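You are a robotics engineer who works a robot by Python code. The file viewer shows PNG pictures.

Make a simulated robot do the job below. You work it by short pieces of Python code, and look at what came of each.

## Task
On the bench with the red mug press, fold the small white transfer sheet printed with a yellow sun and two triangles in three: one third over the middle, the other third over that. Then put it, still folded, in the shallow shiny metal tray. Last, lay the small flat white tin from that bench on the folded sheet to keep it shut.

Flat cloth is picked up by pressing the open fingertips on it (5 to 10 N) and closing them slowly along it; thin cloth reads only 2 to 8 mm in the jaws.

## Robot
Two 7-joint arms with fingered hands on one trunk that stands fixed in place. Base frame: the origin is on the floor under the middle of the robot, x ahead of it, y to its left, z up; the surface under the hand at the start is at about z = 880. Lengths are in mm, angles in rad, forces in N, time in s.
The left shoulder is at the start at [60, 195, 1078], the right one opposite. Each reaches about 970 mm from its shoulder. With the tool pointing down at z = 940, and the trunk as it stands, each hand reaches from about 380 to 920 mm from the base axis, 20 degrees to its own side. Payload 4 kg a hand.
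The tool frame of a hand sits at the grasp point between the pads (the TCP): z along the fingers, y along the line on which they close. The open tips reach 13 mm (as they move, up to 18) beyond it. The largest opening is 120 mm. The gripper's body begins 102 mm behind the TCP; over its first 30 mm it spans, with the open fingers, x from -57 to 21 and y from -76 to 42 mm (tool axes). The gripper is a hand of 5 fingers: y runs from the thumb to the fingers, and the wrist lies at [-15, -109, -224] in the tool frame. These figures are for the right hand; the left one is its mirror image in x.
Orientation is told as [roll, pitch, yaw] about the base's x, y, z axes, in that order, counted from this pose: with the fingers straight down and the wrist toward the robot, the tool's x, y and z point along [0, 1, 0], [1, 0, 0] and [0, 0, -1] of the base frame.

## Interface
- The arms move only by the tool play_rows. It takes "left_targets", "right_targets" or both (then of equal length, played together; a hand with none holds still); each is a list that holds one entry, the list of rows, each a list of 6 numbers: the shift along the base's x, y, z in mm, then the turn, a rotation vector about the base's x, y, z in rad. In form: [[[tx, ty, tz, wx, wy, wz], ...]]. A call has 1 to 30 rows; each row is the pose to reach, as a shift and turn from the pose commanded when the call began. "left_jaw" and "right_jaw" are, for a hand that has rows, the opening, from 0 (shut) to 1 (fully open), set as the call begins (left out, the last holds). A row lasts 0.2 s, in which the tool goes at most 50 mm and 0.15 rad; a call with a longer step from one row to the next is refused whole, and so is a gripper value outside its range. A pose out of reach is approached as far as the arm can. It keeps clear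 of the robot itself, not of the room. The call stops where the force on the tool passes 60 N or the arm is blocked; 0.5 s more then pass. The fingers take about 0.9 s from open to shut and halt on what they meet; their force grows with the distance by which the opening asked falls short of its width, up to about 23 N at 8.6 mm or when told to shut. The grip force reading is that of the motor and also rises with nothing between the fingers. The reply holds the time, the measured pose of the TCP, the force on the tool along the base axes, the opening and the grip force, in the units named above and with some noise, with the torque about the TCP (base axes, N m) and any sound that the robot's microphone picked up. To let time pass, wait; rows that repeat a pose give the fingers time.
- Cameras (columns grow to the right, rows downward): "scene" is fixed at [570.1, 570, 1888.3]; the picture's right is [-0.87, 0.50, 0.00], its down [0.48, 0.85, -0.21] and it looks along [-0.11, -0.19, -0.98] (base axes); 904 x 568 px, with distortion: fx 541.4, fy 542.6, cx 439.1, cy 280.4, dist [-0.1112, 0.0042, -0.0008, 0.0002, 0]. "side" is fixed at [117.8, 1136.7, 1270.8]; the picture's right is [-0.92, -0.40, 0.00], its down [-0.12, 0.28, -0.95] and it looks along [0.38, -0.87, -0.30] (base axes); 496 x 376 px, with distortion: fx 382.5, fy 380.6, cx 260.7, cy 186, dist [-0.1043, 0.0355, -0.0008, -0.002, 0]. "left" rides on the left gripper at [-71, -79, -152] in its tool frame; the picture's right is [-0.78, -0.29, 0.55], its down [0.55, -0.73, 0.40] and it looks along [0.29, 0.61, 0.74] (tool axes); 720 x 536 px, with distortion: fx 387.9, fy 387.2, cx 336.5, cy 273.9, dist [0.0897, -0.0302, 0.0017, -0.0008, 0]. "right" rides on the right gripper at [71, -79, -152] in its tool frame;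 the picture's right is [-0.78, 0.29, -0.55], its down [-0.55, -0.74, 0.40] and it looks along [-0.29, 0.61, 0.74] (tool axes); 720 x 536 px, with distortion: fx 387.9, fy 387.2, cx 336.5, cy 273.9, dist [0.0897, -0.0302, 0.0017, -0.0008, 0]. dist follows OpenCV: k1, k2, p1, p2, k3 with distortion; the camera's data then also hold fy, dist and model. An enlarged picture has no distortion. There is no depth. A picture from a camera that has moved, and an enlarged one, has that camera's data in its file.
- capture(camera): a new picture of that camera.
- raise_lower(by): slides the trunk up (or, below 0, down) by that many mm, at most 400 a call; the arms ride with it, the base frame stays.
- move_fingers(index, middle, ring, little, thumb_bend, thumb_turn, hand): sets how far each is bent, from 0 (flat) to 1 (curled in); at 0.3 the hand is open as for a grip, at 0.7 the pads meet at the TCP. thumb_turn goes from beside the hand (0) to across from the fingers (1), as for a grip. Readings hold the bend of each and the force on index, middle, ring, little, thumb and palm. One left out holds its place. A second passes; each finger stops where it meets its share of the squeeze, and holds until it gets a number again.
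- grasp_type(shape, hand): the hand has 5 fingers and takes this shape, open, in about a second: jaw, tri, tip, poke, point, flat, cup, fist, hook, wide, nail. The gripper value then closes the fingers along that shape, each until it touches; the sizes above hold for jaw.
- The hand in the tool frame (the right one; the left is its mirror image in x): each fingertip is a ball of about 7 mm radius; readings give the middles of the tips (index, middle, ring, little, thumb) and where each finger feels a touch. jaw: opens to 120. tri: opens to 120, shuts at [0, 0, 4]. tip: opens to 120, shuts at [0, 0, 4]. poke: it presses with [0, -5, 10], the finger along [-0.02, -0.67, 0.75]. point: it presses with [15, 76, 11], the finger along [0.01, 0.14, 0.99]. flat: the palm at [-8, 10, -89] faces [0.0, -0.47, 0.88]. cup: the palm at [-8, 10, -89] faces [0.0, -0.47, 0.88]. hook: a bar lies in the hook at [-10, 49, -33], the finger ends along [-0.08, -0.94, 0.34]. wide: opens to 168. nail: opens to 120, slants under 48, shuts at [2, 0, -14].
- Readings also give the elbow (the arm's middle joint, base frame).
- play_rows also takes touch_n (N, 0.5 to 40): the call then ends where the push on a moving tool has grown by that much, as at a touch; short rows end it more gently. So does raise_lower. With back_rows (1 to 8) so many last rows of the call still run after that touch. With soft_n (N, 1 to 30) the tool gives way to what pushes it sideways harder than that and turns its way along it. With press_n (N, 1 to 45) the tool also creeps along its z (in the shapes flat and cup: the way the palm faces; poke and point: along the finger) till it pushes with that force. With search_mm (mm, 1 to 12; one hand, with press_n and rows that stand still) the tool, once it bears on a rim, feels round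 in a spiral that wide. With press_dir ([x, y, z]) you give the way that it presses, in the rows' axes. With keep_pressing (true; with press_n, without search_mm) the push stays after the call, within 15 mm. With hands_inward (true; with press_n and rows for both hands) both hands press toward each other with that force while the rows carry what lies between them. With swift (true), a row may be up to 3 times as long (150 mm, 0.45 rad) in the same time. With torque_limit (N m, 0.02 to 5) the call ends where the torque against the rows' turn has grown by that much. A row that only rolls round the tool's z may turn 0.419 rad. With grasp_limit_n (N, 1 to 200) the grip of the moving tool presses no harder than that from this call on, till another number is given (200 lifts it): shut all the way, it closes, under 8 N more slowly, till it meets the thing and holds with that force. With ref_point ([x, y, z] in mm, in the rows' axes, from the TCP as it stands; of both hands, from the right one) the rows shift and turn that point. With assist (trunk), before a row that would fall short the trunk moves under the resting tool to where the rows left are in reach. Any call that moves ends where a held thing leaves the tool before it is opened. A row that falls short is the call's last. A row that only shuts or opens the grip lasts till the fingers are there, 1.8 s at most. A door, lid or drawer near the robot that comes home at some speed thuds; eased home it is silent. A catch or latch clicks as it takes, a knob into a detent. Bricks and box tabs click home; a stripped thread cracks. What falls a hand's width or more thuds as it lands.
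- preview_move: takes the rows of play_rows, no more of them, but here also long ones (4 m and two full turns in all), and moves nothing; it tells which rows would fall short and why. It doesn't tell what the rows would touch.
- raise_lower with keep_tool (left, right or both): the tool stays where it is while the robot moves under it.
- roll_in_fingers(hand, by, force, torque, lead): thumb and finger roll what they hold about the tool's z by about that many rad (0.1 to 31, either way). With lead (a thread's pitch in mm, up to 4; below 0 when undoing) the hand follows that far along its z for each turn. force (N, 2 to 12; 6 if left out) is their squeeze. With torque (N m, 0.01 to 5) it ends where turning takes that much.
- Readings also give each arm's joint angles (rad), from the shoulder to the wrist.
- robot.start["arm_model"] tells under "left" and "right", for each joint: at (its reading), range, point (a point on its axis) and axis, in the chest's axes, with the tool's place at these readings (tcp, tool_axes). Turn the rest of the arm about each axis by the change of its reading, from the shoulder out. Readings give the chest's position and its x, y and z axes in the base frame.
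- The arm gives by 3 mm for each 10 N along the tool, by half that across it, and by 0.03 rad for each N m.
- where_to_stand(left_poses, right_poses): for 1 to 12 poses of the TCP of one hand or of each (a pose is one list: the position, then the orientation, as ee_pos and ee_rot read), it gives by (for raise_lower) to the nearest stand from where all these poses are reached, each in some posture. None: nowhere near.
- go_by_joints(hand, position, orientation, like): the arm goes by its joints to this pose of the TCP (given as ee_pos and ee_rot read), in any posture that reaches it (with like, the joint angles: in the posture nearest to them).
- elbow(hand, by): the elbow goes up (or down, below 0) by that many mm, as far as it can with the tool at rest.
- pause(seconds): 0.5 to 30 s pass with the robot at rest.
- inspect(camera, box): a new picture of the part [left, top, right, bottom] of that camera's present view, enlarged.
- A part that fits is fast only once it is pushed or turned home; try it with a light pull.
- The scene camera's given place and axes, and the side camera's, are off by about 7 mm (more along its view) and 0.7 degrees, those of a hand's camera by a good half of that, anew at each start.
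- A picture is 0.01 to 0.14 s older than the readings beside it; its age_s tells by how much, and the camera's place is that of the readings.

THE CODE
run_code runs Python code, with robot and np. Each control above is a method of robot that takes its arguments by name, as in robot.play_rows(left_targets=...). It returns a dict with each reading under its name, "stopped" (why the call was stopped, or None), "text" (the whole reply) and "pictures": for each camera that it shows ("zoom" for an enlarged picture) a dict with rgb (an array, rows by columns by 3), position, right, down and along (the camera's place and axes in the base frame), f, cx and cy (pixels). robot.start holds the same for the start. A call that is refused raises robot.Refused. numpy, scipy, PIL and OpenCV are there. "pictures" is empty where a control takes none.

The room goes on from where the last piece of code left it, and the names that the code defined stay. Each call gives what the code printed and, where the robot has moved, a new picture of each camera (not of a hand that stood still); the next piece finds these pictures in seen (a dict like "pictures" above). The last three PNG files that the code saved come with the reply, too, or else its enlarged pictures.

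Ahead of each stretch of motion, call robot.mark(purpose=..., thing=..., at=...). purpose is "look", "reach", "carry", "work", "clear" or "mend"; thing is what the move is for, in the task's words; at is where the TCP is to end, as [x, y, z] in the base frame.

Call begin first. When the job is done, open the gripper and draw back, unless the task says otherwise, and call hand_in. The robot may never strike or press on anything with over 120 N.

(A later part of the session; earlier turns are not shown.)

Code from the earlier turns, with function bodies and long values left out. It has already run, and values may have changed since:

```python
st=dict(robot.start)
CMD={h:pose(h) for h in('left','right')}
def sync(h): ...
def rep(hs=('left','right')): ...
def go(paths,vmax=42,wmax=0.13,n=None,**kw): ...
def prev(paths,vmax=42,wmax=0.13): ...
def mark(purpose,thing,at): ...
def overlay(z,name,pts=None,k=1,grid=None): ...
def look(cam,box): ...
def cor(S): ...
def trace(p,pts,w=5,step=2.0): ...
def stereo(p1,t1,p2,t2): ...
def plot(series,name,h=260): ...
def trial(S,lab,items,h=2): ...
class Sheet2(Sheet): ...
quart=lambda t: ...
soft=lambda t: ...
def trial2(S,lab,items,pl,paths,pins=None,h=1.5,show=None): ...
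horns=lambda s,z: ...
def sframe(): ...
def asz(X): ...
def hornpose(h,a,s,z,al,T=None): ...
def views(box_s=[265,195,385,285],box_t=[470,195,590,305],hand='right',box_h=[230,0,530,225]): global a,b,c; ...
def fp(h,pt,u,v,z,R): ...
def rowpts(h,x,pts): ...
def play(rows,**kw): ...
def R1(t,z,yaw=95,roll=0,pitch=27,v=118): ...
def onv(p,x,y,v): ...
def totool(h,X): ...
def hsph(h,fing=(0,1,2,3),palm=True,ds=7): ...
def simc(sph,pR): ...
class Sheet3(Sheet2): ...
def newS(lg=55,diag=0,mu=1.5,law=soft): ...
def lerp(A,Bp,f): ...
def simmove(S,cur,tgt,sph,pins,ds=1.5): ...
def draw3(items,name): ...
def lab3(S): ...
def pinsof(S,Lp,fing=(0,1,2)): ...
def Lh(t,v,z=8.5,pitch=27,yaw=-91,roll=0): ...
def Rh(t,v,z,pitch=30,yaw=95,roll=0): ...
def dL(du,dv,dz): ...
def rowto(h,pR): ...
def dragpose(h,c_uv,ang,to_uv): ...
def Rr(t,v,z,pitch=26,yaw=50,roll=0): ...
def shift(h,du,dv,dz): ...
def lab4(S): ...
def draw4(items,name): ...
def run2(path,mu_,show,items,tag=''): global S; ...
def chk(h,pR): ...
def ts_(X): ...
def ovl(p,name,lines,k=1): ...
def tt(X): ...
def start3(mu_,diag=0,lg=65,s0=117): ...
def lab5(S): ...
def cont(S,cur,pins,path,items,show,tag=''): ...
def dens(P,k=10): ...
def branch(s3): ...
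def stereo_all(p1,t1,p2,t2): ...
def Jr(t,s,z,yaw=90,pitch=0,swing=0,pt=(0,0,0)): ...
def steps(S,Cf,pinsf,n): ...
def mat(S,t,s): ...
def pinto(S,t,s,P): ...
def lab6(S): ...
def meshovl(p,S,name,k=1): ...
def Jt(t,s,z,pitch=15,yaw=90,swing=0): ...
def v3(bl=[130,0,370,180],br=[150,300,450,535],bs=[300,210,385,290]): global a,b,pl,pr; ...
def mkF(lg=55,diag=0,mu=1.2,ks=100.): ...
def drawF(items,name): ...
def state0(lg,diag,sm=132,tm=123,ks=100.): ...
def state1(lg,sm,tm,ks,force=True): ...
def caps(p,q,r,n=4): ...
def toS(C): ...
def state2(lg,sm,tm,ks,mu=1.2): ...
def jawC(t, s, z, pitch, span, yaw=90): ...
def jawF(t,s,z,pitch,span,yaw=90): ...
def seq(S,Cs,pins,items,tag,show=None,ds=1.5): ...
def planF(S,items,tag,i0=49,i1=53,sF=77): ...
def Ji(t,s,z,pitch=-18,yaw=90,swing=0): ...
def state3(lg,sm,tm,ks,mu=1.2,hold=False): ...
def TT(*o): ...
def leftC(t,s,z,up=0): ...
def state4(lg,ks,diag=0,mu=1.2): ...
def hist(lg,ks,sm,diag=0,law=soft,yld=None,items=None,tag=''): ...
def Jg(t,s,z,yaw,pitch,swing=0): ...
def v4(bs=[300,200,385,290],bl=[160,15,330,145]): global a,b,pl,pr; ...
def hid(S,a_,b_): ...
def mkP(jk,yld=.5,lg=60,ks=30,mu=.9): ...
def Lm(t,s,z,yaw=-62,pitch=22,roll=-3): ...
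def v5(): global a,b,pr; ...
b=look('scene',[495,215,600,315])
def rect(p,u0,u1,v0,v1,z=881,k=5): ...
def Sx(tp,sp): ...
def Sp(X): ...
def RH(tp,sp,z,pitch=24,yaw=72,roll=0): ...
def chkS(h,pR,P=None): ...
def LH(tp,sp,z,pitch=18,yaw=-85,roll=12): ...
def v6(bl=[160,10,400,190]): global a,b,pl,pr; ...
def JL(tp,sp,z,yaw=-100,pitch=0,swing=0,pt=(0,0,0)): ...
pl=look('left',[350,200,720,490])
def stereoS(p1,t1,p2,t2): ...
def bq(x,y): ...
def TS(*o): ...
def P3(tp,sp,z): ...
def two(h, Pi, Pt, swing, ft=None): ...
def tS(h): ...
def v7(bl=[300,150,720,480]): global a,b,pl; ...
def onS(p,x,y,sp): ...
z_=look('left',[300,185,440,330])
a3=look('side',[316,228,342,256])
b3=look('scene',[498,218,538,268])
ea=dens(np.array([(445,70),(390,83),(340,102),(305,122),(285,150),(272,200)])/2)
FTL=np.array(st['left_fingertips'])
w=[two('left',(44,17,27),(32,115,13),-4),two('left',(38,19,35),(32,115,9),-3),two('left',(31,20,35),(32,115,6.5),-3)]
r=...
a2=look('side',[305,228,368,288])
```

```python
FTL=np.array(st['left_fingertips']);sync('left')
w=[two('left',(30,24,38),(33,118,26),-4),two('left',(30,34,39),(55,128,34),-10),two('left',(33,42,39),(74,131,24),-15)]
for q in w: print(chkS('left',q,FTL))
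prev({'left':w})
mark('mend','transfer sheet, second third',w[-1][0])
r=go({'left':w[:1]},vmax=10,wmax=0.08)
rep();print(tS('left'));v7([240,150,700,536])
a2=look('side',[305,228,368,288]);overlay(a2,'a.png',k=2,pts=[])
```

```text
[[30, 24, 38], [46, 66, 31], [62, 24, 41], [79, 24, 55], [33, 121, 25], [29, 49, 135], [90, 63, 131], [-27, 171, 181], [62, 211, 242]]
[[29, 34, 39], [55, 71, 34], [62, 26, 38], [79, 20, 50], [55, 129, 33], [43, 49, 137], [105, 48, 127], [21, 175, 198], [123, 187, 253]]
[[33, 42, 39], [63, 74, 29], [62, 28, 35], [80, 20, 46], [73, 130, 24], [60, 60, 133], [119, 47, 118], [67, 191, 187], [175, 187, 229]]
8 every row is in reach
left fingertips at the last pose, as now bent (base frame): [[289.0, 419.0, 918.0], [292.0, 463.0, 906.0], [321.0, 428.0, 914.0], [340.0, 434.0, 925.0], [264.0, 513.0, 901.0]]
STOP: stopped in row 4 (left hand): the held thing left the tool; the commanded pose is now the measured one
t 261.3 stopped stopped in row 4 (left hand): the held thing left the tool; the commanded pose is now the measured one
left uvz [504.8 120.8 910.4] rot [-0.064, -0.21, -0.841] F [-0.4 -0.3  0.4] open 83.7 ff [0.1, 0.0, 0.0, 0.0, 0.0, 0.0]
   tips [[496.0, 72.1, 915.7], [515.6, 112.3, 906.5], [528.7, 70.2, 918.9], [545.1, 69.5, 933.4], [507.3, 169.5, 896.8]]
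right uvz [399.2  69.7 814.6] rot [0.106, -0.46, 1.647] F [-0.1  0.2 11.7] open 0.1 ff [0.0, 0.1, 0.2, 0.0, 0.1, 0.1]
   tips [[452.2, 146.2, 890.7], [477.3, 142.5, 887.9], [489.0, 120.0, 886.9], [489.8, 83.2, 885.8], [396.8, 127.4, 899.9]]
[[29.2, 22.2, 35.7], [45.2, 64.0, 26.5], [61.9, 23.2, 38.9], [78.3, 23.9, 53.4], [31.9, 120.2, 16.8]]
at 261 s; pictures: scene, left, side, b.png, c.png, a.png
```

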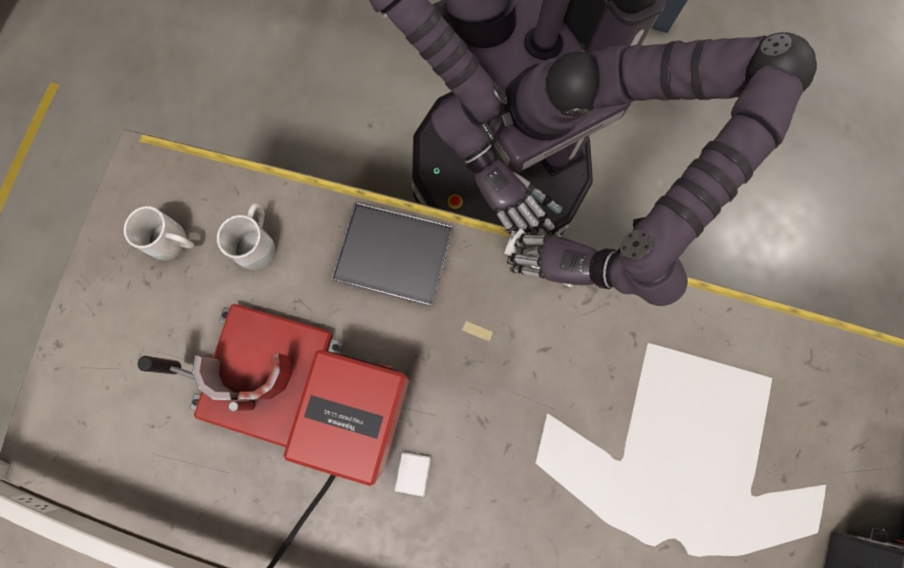

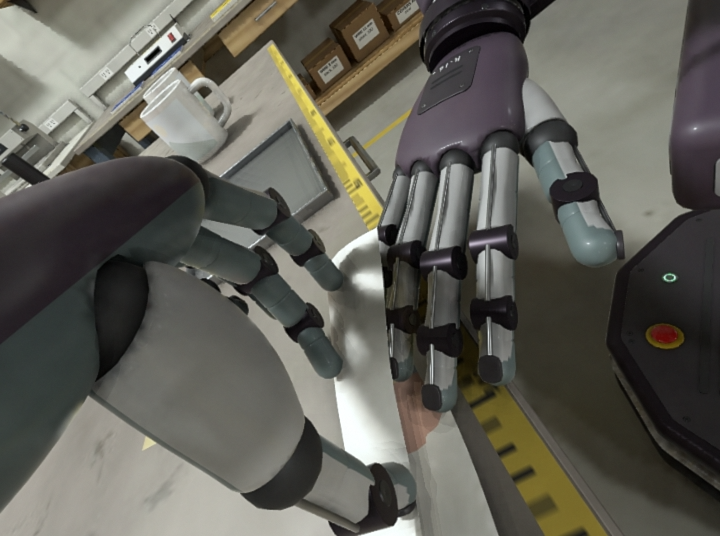

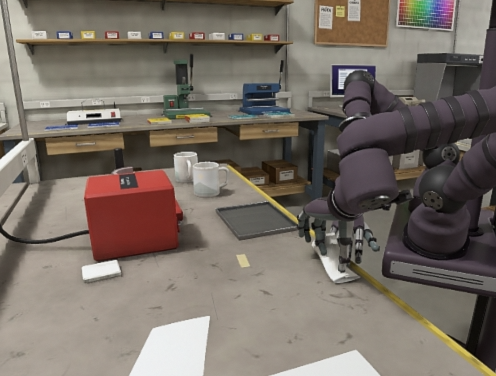

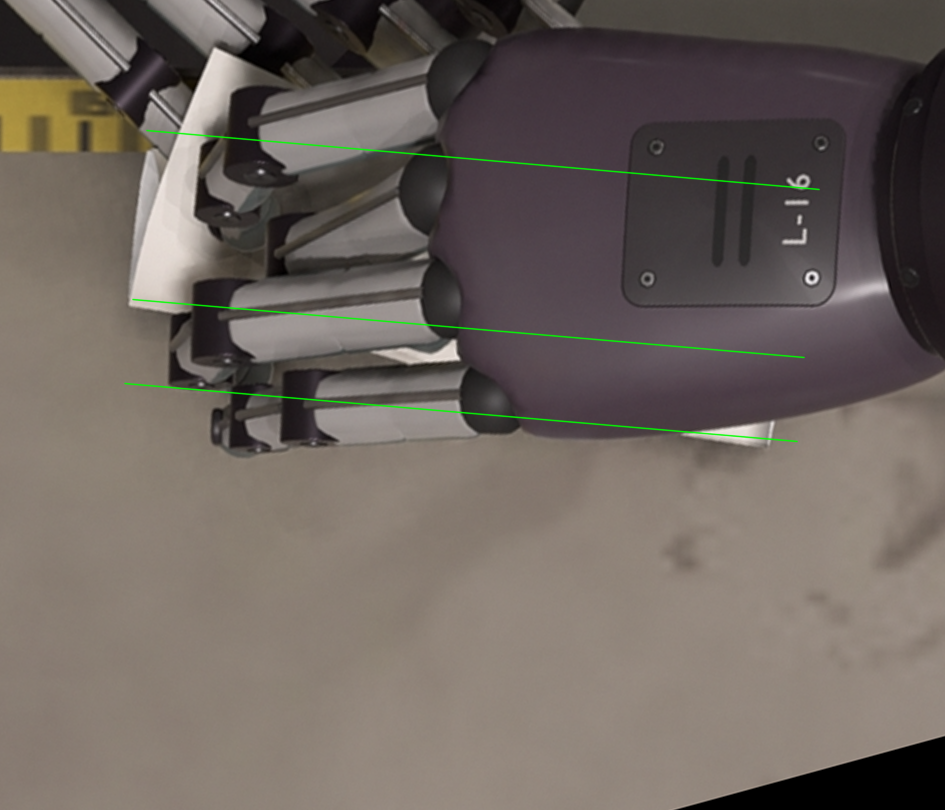

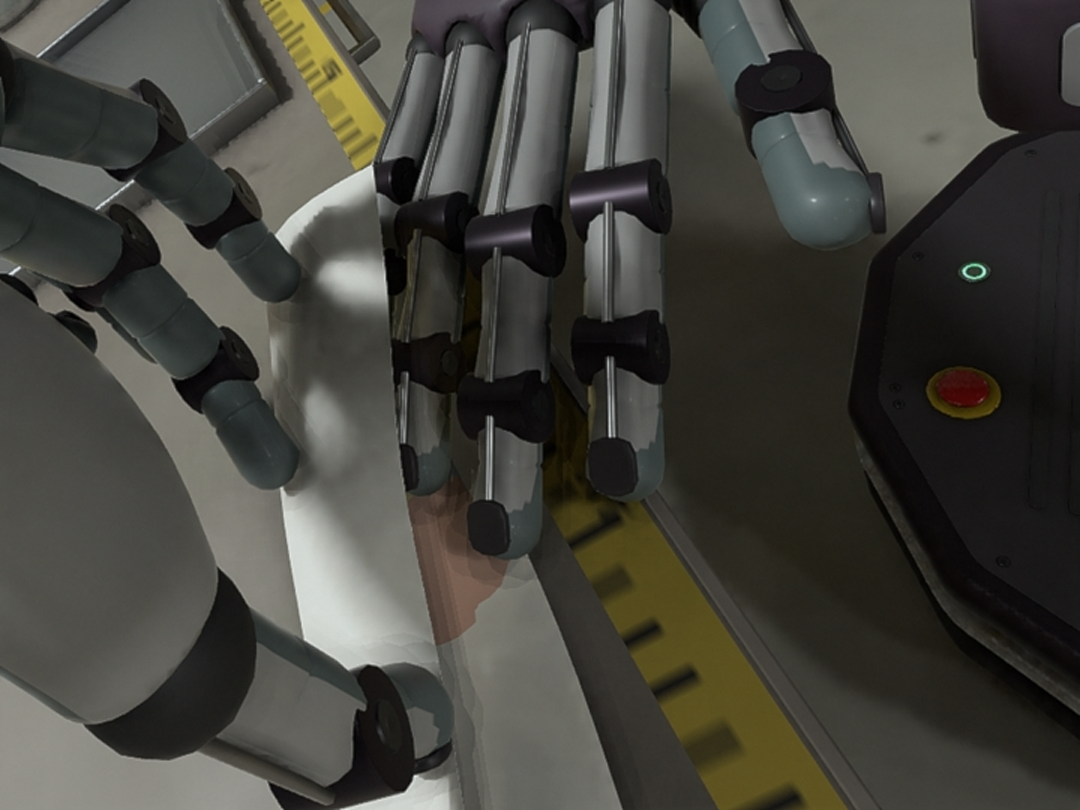

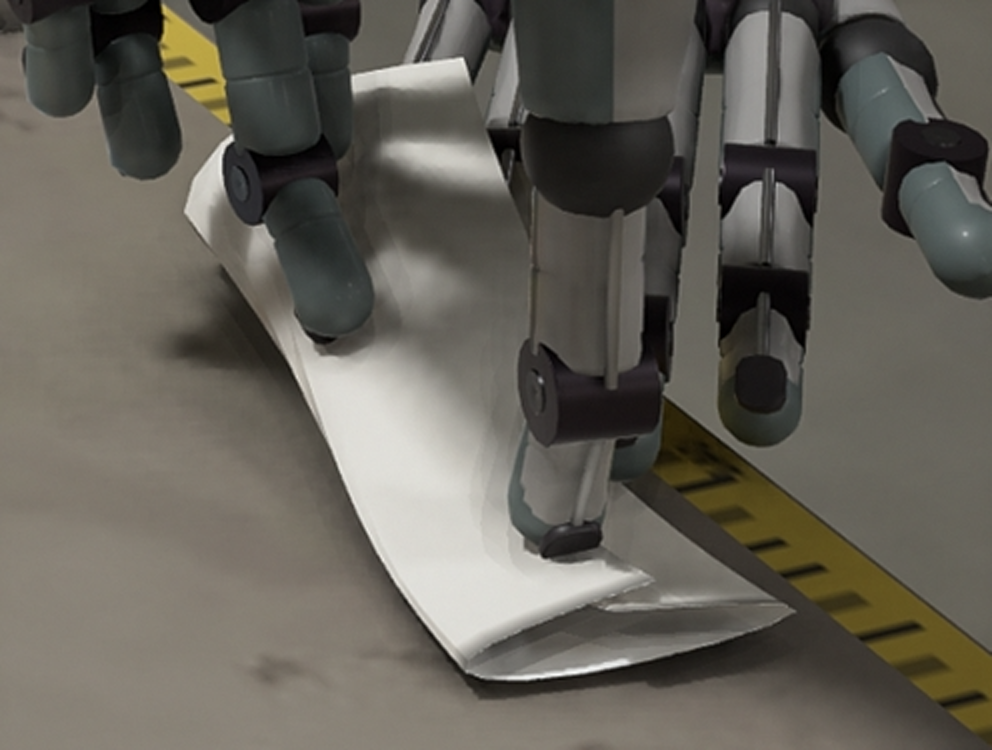

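```python
def gol(w,vmax=9,wmax=0.06,h='left',**kw):
    # like go, but carries on after a harmless "held thing left" stop
    for i in range(4):
        r=go({h:w},vmax=vmax,wmax=wmax,**kw)
        if not r['stopped'] or 'held thing' not in r['stopped']: return r
        d=[np.linalg.norm(q[0]-CMD[h][0]) for q in w];k=int(np.argmin(d))
        if k<len(w)-1 and (w[k+1][0]-w[k][0])@(w[k][0]-CMD[h][0])<=0: k+=1
        w=w[k:];kw.pop('n',None)
    return r
FTL=np.array(st['left_fingertips']);sync('left')
w=[two('left',(35,28,40),(44,124,17),-9),two('left',(43,35,44),(58,128,17),-16),two('left',(52,41,46),(75,132,15),-25)]
for q in w: print(chkS('left',q,FTL)[:5])
gol(w,vmax=10,wmax=0.08)
rep();print(tS('left'));v7([240,150,700,536])
a2=look('side',[305,228,368,288]);overlay(a2,'a.png',k=2,pts=[])
```

```text
[[35, 28, 40], [53, 67, 27], [67, 26, 40], [85, 26, 53], [44, 124, 16]]
[[43, 35, 44], [63, 72, 28], [75, 30, 40], [94, 28, 51], [58, 129, 16]]
[[52, 41, 46], [74, 75, 26], [82, 31, 37], [102, 27, 45], [75, 133, 14]]
STOP: stopped in row 7 (left hand): the held thing left the tool; the commanded pose is now the measured one
STOP: stopped in row 4 (left hand): the held thing left the tool; the commanded pose is now the measured one
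t 265.1 stopped None
left uvz [539.5 132.4 913.8] rot [-0.43, -0.315, -1.056] F [ 0.8  0.8 -0.7] open 83.8 ff [0.0, 0.0, 0.1, 0.0, 0.0, 0.0]
   tips [[519.6, 88.6, 926.6], [545.2, 121.0, 907.3], [549.1, 76.9, 918.5], [568.7, 71.1, 926.4], [550.8, 178.2, 895.5]]
right uvz [399.4  69.4 814.4] rot [0.106, -0.458, 1.647] F [-0.1  1.1 12.3] open 0.1 ff [0.1, 0.0, 0.3, 0.0, 0.0, 0.0]
   tips [[452.5, 146.0, 890.3], [477.5, 142.4, 887.5], [489.8, 120.1, 885.9], [489.8, 83.2, 886.6], [397.1, 127.3, 899.6]]
[[51.2, 40.7, 46.6], [73.9, 75.2, 27.3], [81.7, 31.6, 38.5], [101.7, 27.6, 46.4], [74.5, 132.7, 15.5]]
at 265 s; pictures: scene, left, side, b.png, c.png, a.png
```

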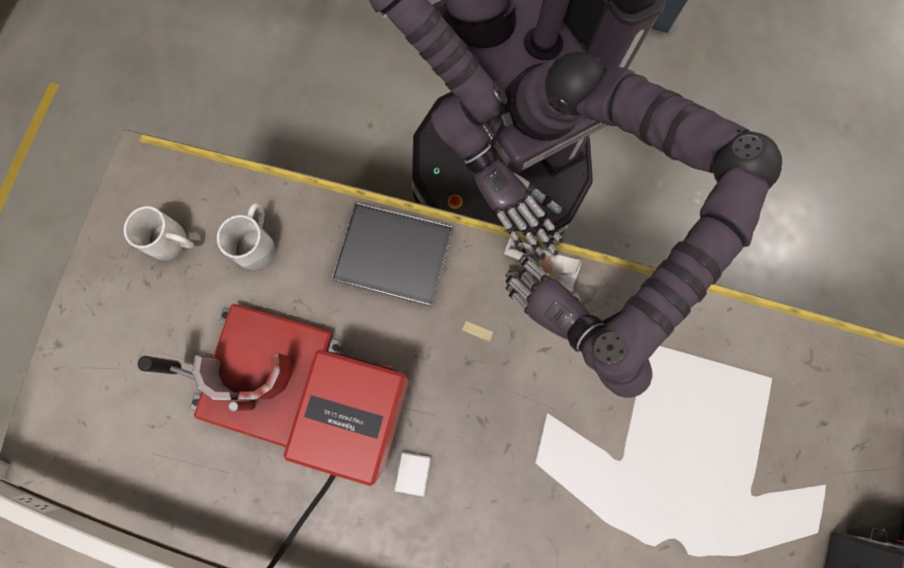

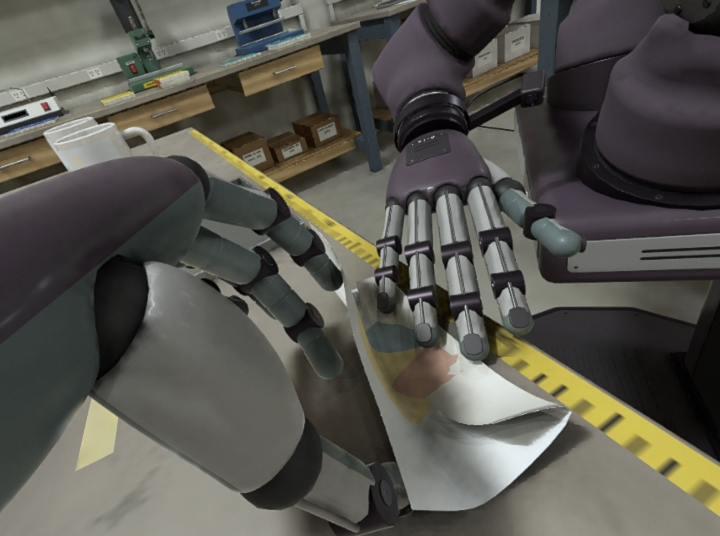

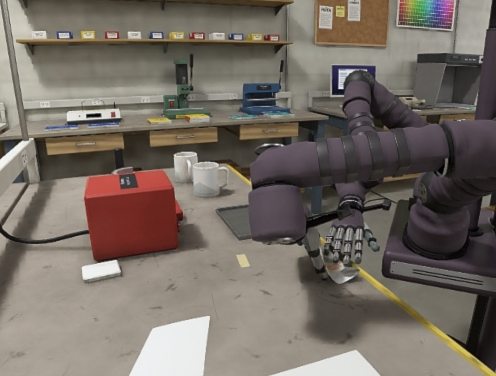

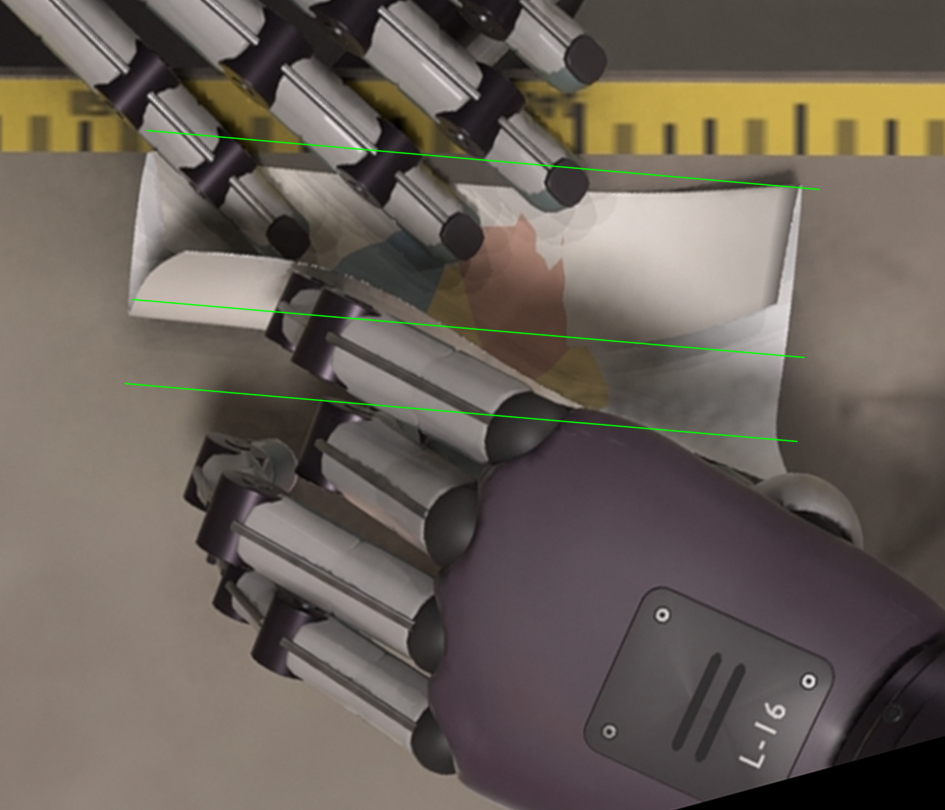

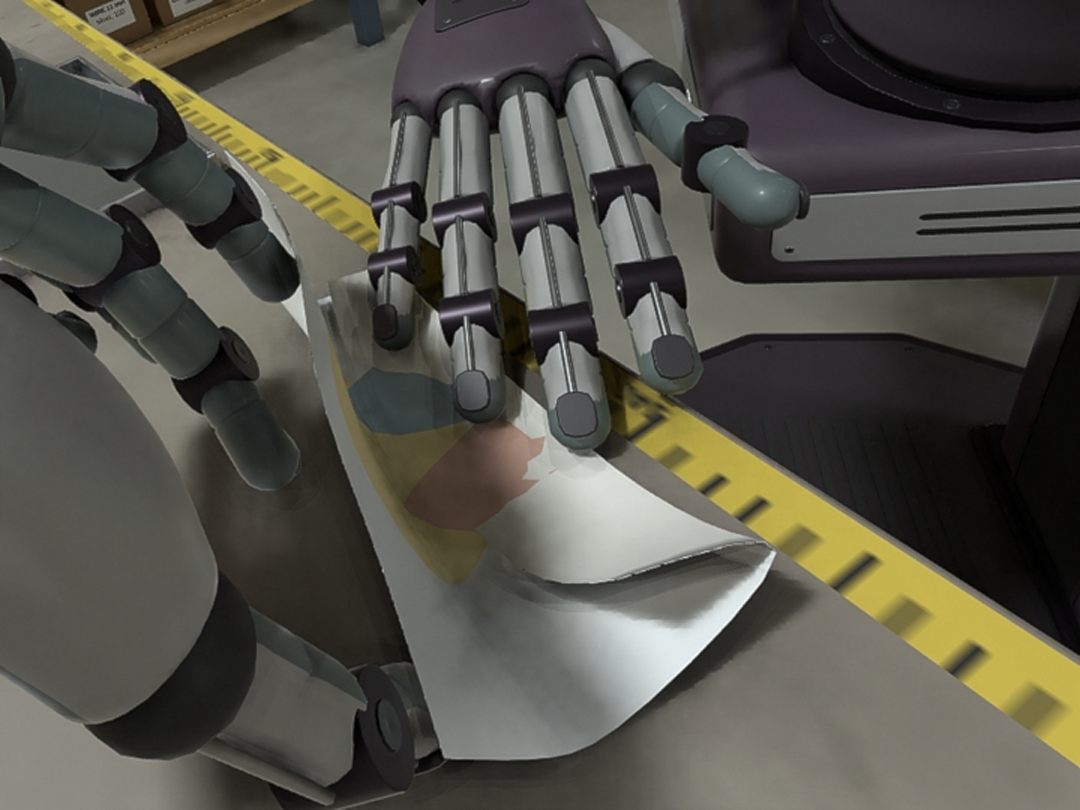

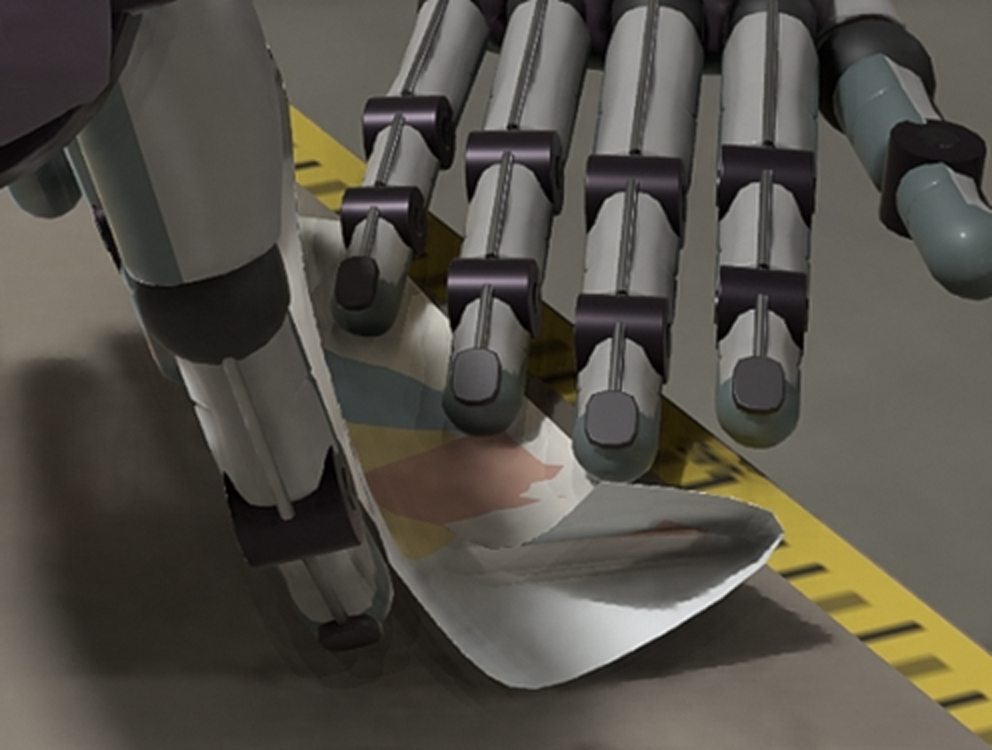

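```python
print('FL',TS((pl,444/1.5,759/1.5),(a2,392/2,566/2)))
el=dens(np.array([(392,566),(430,615),(470,660),(500,683),(540,687),(580,672),(650,632),(720,592),(765,560),(783,535)])/2)
stereoS(pl,np.array([(480,760),(530,759),(575,752),(610,731),(650,695),(700,645),(750,590)])/1.5,a2,el)
print('FR',TS((pl,229/1.5,152/1.5),(b,*bq(185,252))),'backR',TS((pl,306/1.5,333/1.5),(b,*bq(129,314))))
z_=look('left',[290,195,420,330]);overlay(z_,'c.png',k=1.4,pts=[])
b3=look('scene',[498,225,538,275]);overlay(b3,'b.png',k=1,pts=[])
```

```text
FL ([76.7, 153.8, 32.8], [1.4, 1.4])
[320.  506.7] [[72.7, 154.0, 28.7]]
[353.3 506. ] [[64.1, 153.2, 17.4]]
[383.3 501.3] [[55.1, 152.5, 8.1]]
[406.7 487.3] [[47.2, 151.9, 5.9]]
[433.3 463.3] [[37.9, 151.5, 8.2]]
[466.7 430. ] [[26.3, 150.9, 12.7]]
[500.  393.3] [[13.8, 149.6, 17.4]]
FR ([47.9, 8.6, 69.1], [0.5, 0.5]) backR ([40.1, -0.1, -7.0], [1.4, 1.4])
at 265 s; pictures: c.png, b.png
```

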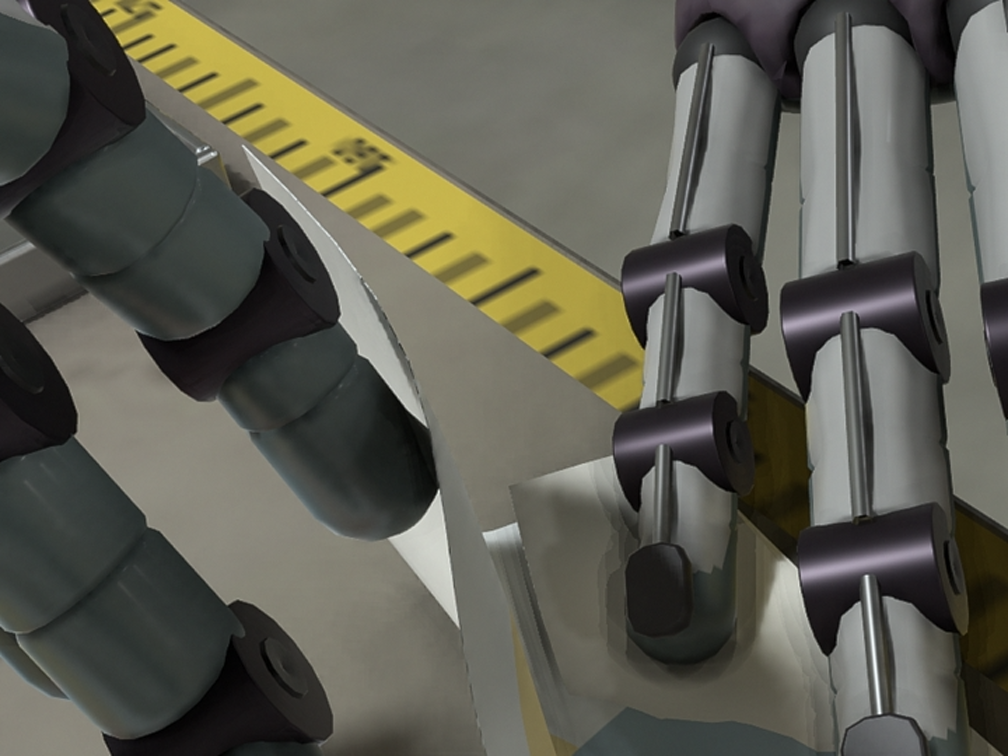

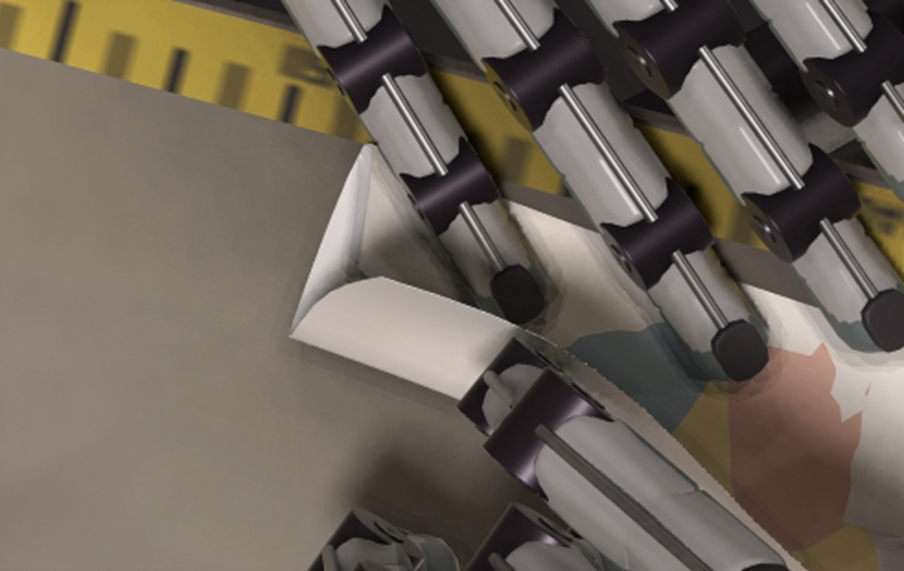

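```python
FTL=np.array(st['left_fingertips'])
w=[two('left',(46,41,46),(63,132,18),-19),two('left',(37,41,44),(53,132,20),-12),two('left',(30,41,39),(45,132,19),-6),two('left',(27,41,33),(40,132,15),-2)]
for q in w: print(chkS('left',q,FTL)[:5])
mark('work','transfer sheet, second third',w[-1][0])
gol(w,vmax=7,wmax=0.06)
rep();print(tS('left'));v7([240,150,700,536])
a2=look('side',[305,228,368,288]);overlay(a2,'a.png',k=2,pts=[])
```

```text
[[46, 41, 46], [67, 77, 28], [77, 34, 40], [97, 32, 50], [63, 135, 17]]
[[37, 41, 44], [58, 78, 30], [69, 36, 42], [87, 34, 54], [53, 136, 18]]
[[30, 41, 39], [51, 79, 28], [62, 37, 40], [79, 36, 54], [45, 137, 17]]
[[27, 41, 33], [47, 80, 24], [59, 38, 37], [75, 37, 52], [40, 138, 13]]
t 267.8 stopped None
left uvz [512.6 138.5 909. ] rot [-0.029, -0.212, -0.963] F [1.3 0.4 1.6] open 84.0 ff [0.0, 0.0, 0.1, 0.0, 0.0, 0.0]
   tips [[498.1, 91.1, 914.2], [522.5, 128.7, 905.6], [530.2, 85.6, 918.5], [545.9, 83.1, 933.6], [523.2, 184.7, 895.4]]
right uvz [399.1  69.4 814.4] rot [0.108, -0.46, 1.649] F [-1.  -0.3 11.4] open 0.1 ff [0.0, 0.0, 0.3, 0.1, 0.1, 0.1]
   tips [[452.0, 146.0, 890.5], [477.1, 142.4, 887.7], [489.1, 120.4, 886.6], [490.6, 82.8, 886.2], [396.6, 127.0, 899.8]]
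[[29.6, 41.3, 34.2], [50.6, 80.9, 25.6], [62.1, 38.7, 38.5], [77.9, 37.5, 53.6], [46.5, 136.8, 15.4]]
at 268 s; pictures: scene, left, side, b.png, c.png, a.png
```

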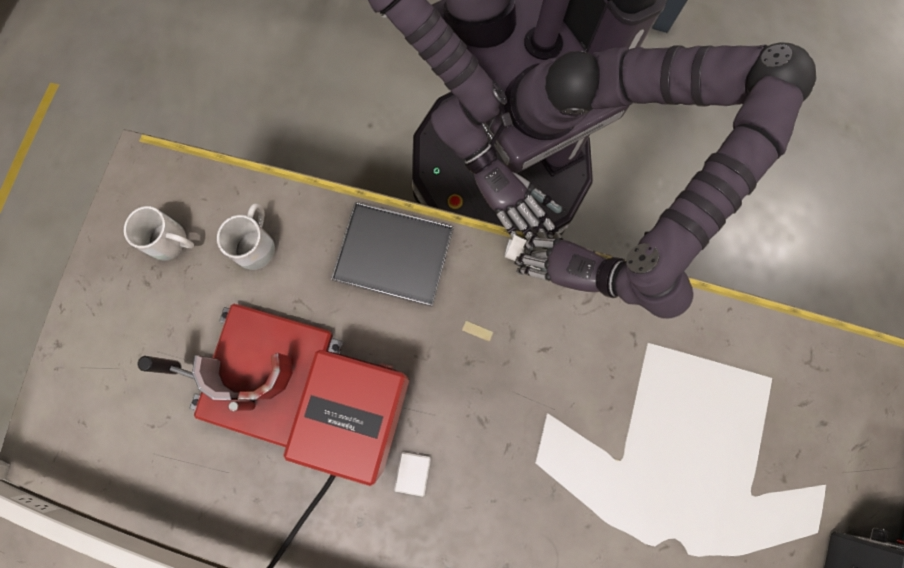

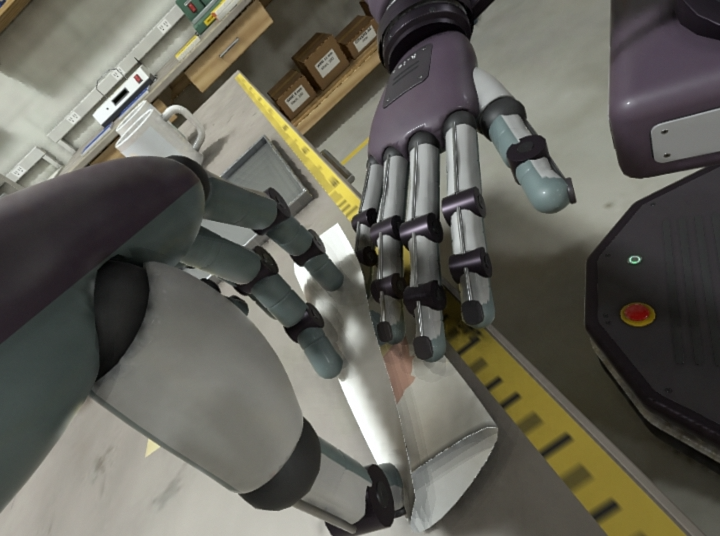

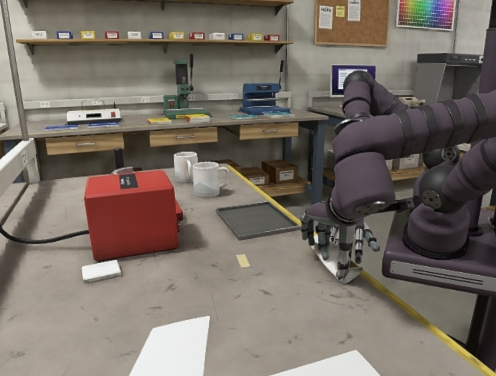

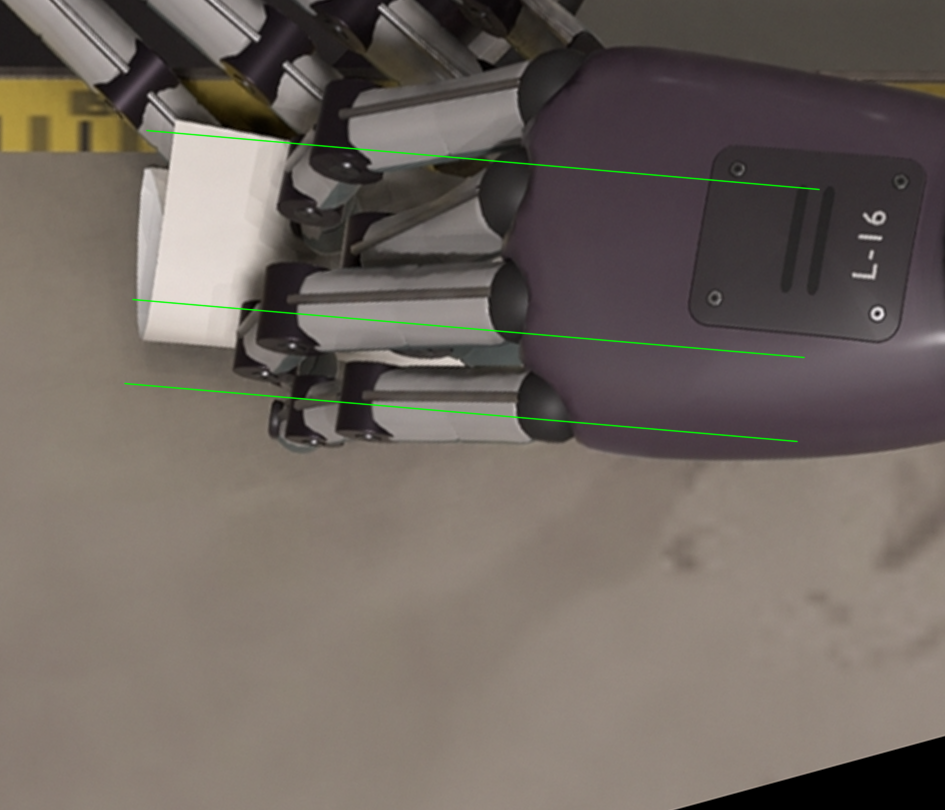

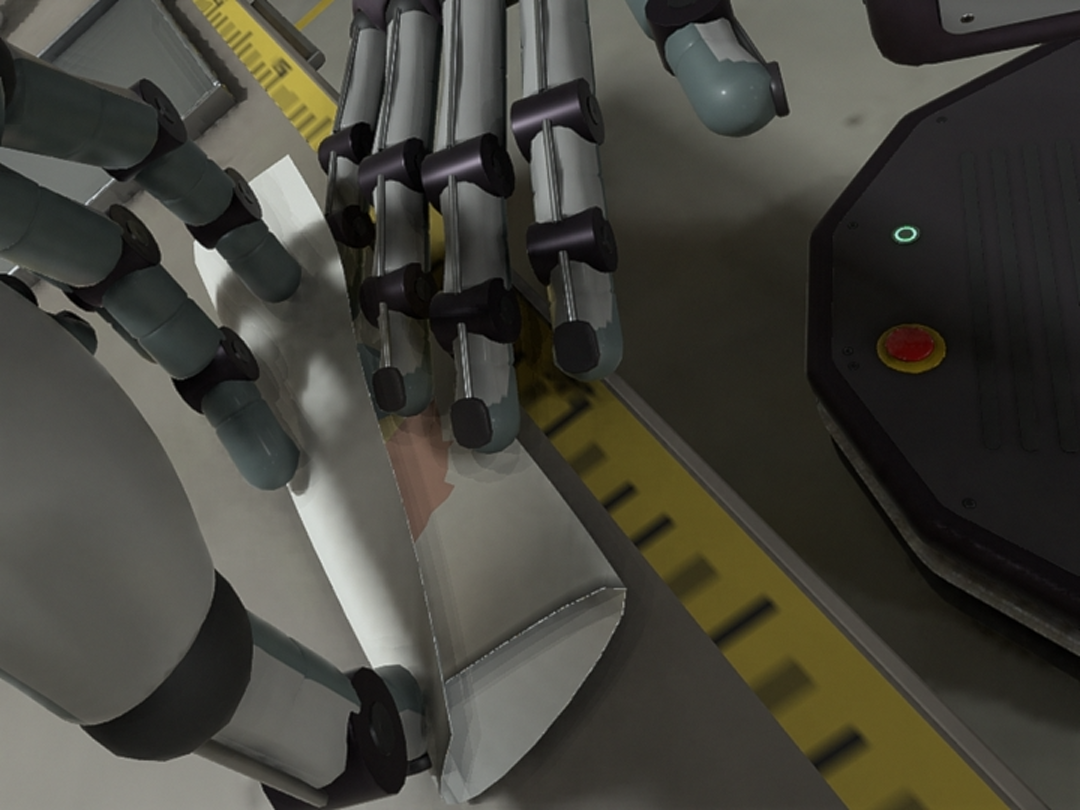

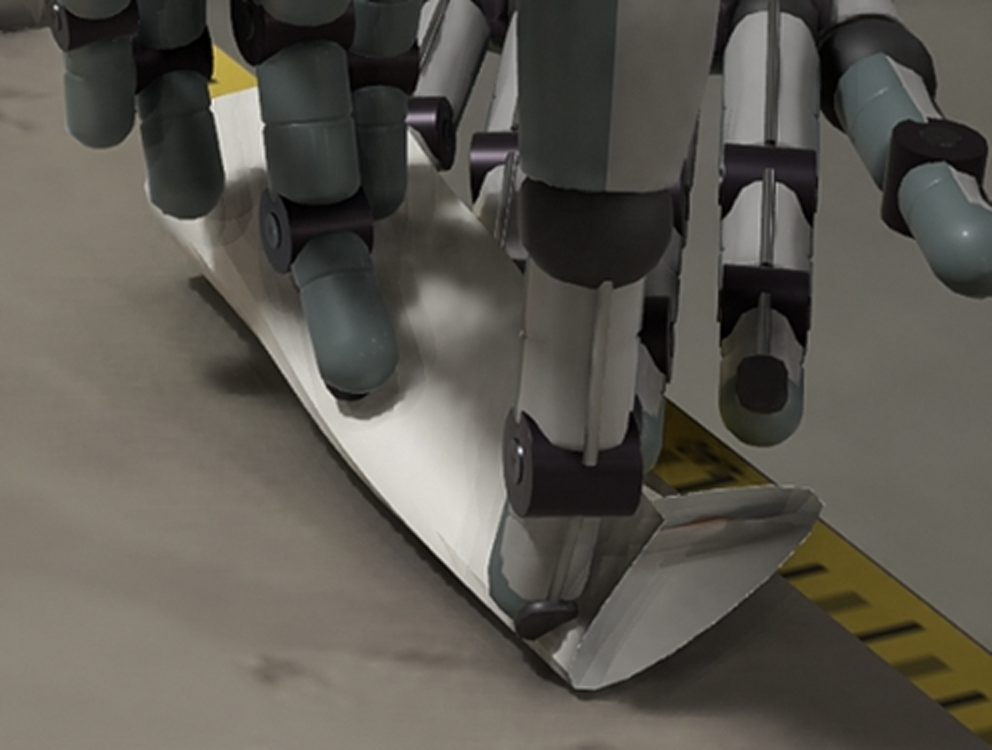

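```python
z_=look('left',[380,400,520,536]);overlay(z_,'c.png',k=1.4,pts=[])
a3=look('side',[338,260,368,286]);overlay(a3,'a.png',k=2,pts=[])
print('FR',TS((pl,289/1.5,155/1.5),(b,*bq(176,120))))
print('VL',TS((pl,626/1.5,590/1.5),(a2,822/2,504/2)),'foldL',TS((pl,452/1.5,803/1.5),(a2,585/2,689/2)))
```

```text
FR ([10.5, 5.4, 39.0], [0.4, 0.4])
VL ([-2.3, 145.5, 25.4], [0.0, 0.0]) foldL ([43.3, 154.5, 7.3], [1.5, 1.5])
at 268 s; pictures: c.png, a.png
```

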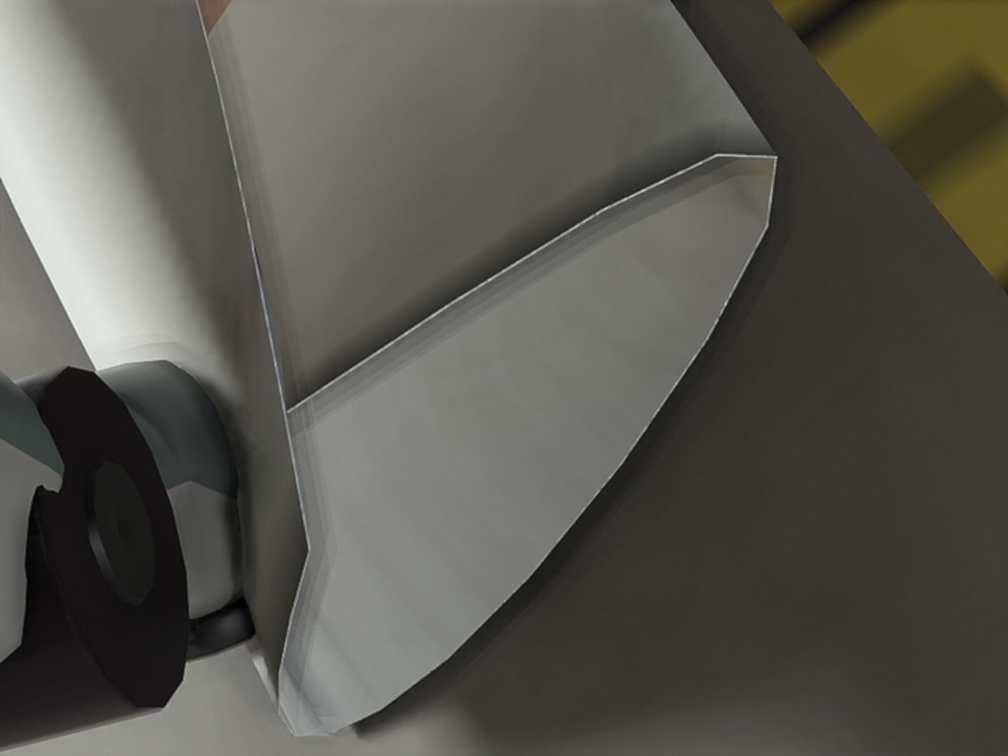

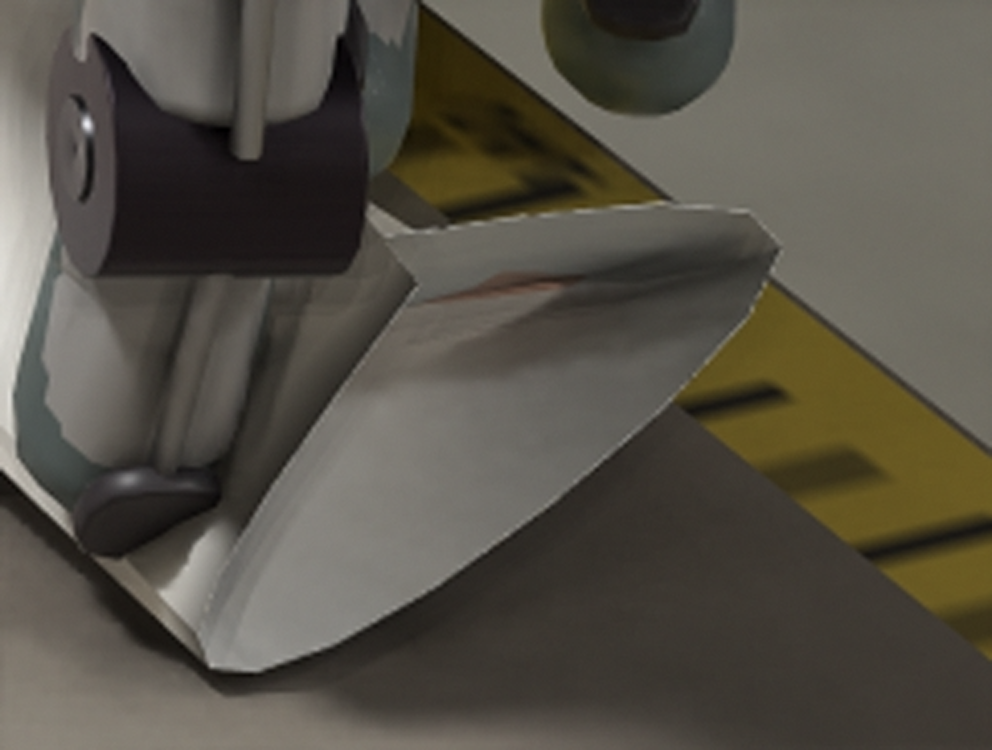

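```python
sync('left');FTL=np.array(st['left_fingertips']);print(FTL)
w=[two('left',(29.5,41,34),(45,136,24),0),two('left',(29,41,34),(38,136,25),1),two('left',(28,41,33),(35,136,16),2)]
for q in w: print(chkS('left',q,FTL)[:5])
gol(w,vmax=5,wmax=0.05)
rep();print(tS('left'));v7([240,150,700,536])
a2=look('side',[305,228,368,288]);overlay(a2,'a.png',k=2,pts=[])
```

```text
[[ -5.7  49.2   5.4]
 [ 11.6   7.    4.7]
 [ 26.7  49.9   0.2]
 [ 42.2  52.7 -15. ]
 [  2.4 -49.1   3.3]]
[[29, 41, 34], [50, 81, 29], [61, 38, 39], [77, 36, 54], [45, 137, 23]]
[[29, 41, 34], [46, 82, 30], [61, 40, 39], [76, 39, 55], [38, 138, 24]]
[[28, 41, 33], [44, 82, 25], [60, 41, 39], [75, 42, 55], [35, 137, 15]]
t 270.1 stopped None
left uvz [503.5 138.9 908.7] rot [0.031, -0.2, -0.859] F [1.7 1.1 2.3] open 84.2 ff [0.0, 0.0, 0.1, 0.0, 0.0, 0.0]
   tips [[494.4, 90.2, 913.0], [514.7, 130.4, 905.8], [526.6, 88.3, 919.2], [541.6, 87.6, 935.1], [508.9, 186.8, 895.3]]
right uvz [398.8  70.7 815.1] rot [0.108, -0.461, 1.654] F [-1.2 -0.6 10.9] open 0.1 ff [0.1, 0.0, 0.3, 0.1, 0.0, 0.0]
   tips [[451.3, 147.5, 891.3], [477.2, 142.4, 888.6], [489.1, 121.8, 887.2], [490.0, 84.8, 886.8], [396.0, 128.2, 900.5]]
[[26.0, 40.1, 33.0], [42.7, 81.9, 25.8], [58.2, 41.0, 39.2], [73.2, 41.6, 55.1], [32.0, 137.6, 15.3]]
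at 270 s; pictures: scene, left, side, b.png, c.png, a.png
```

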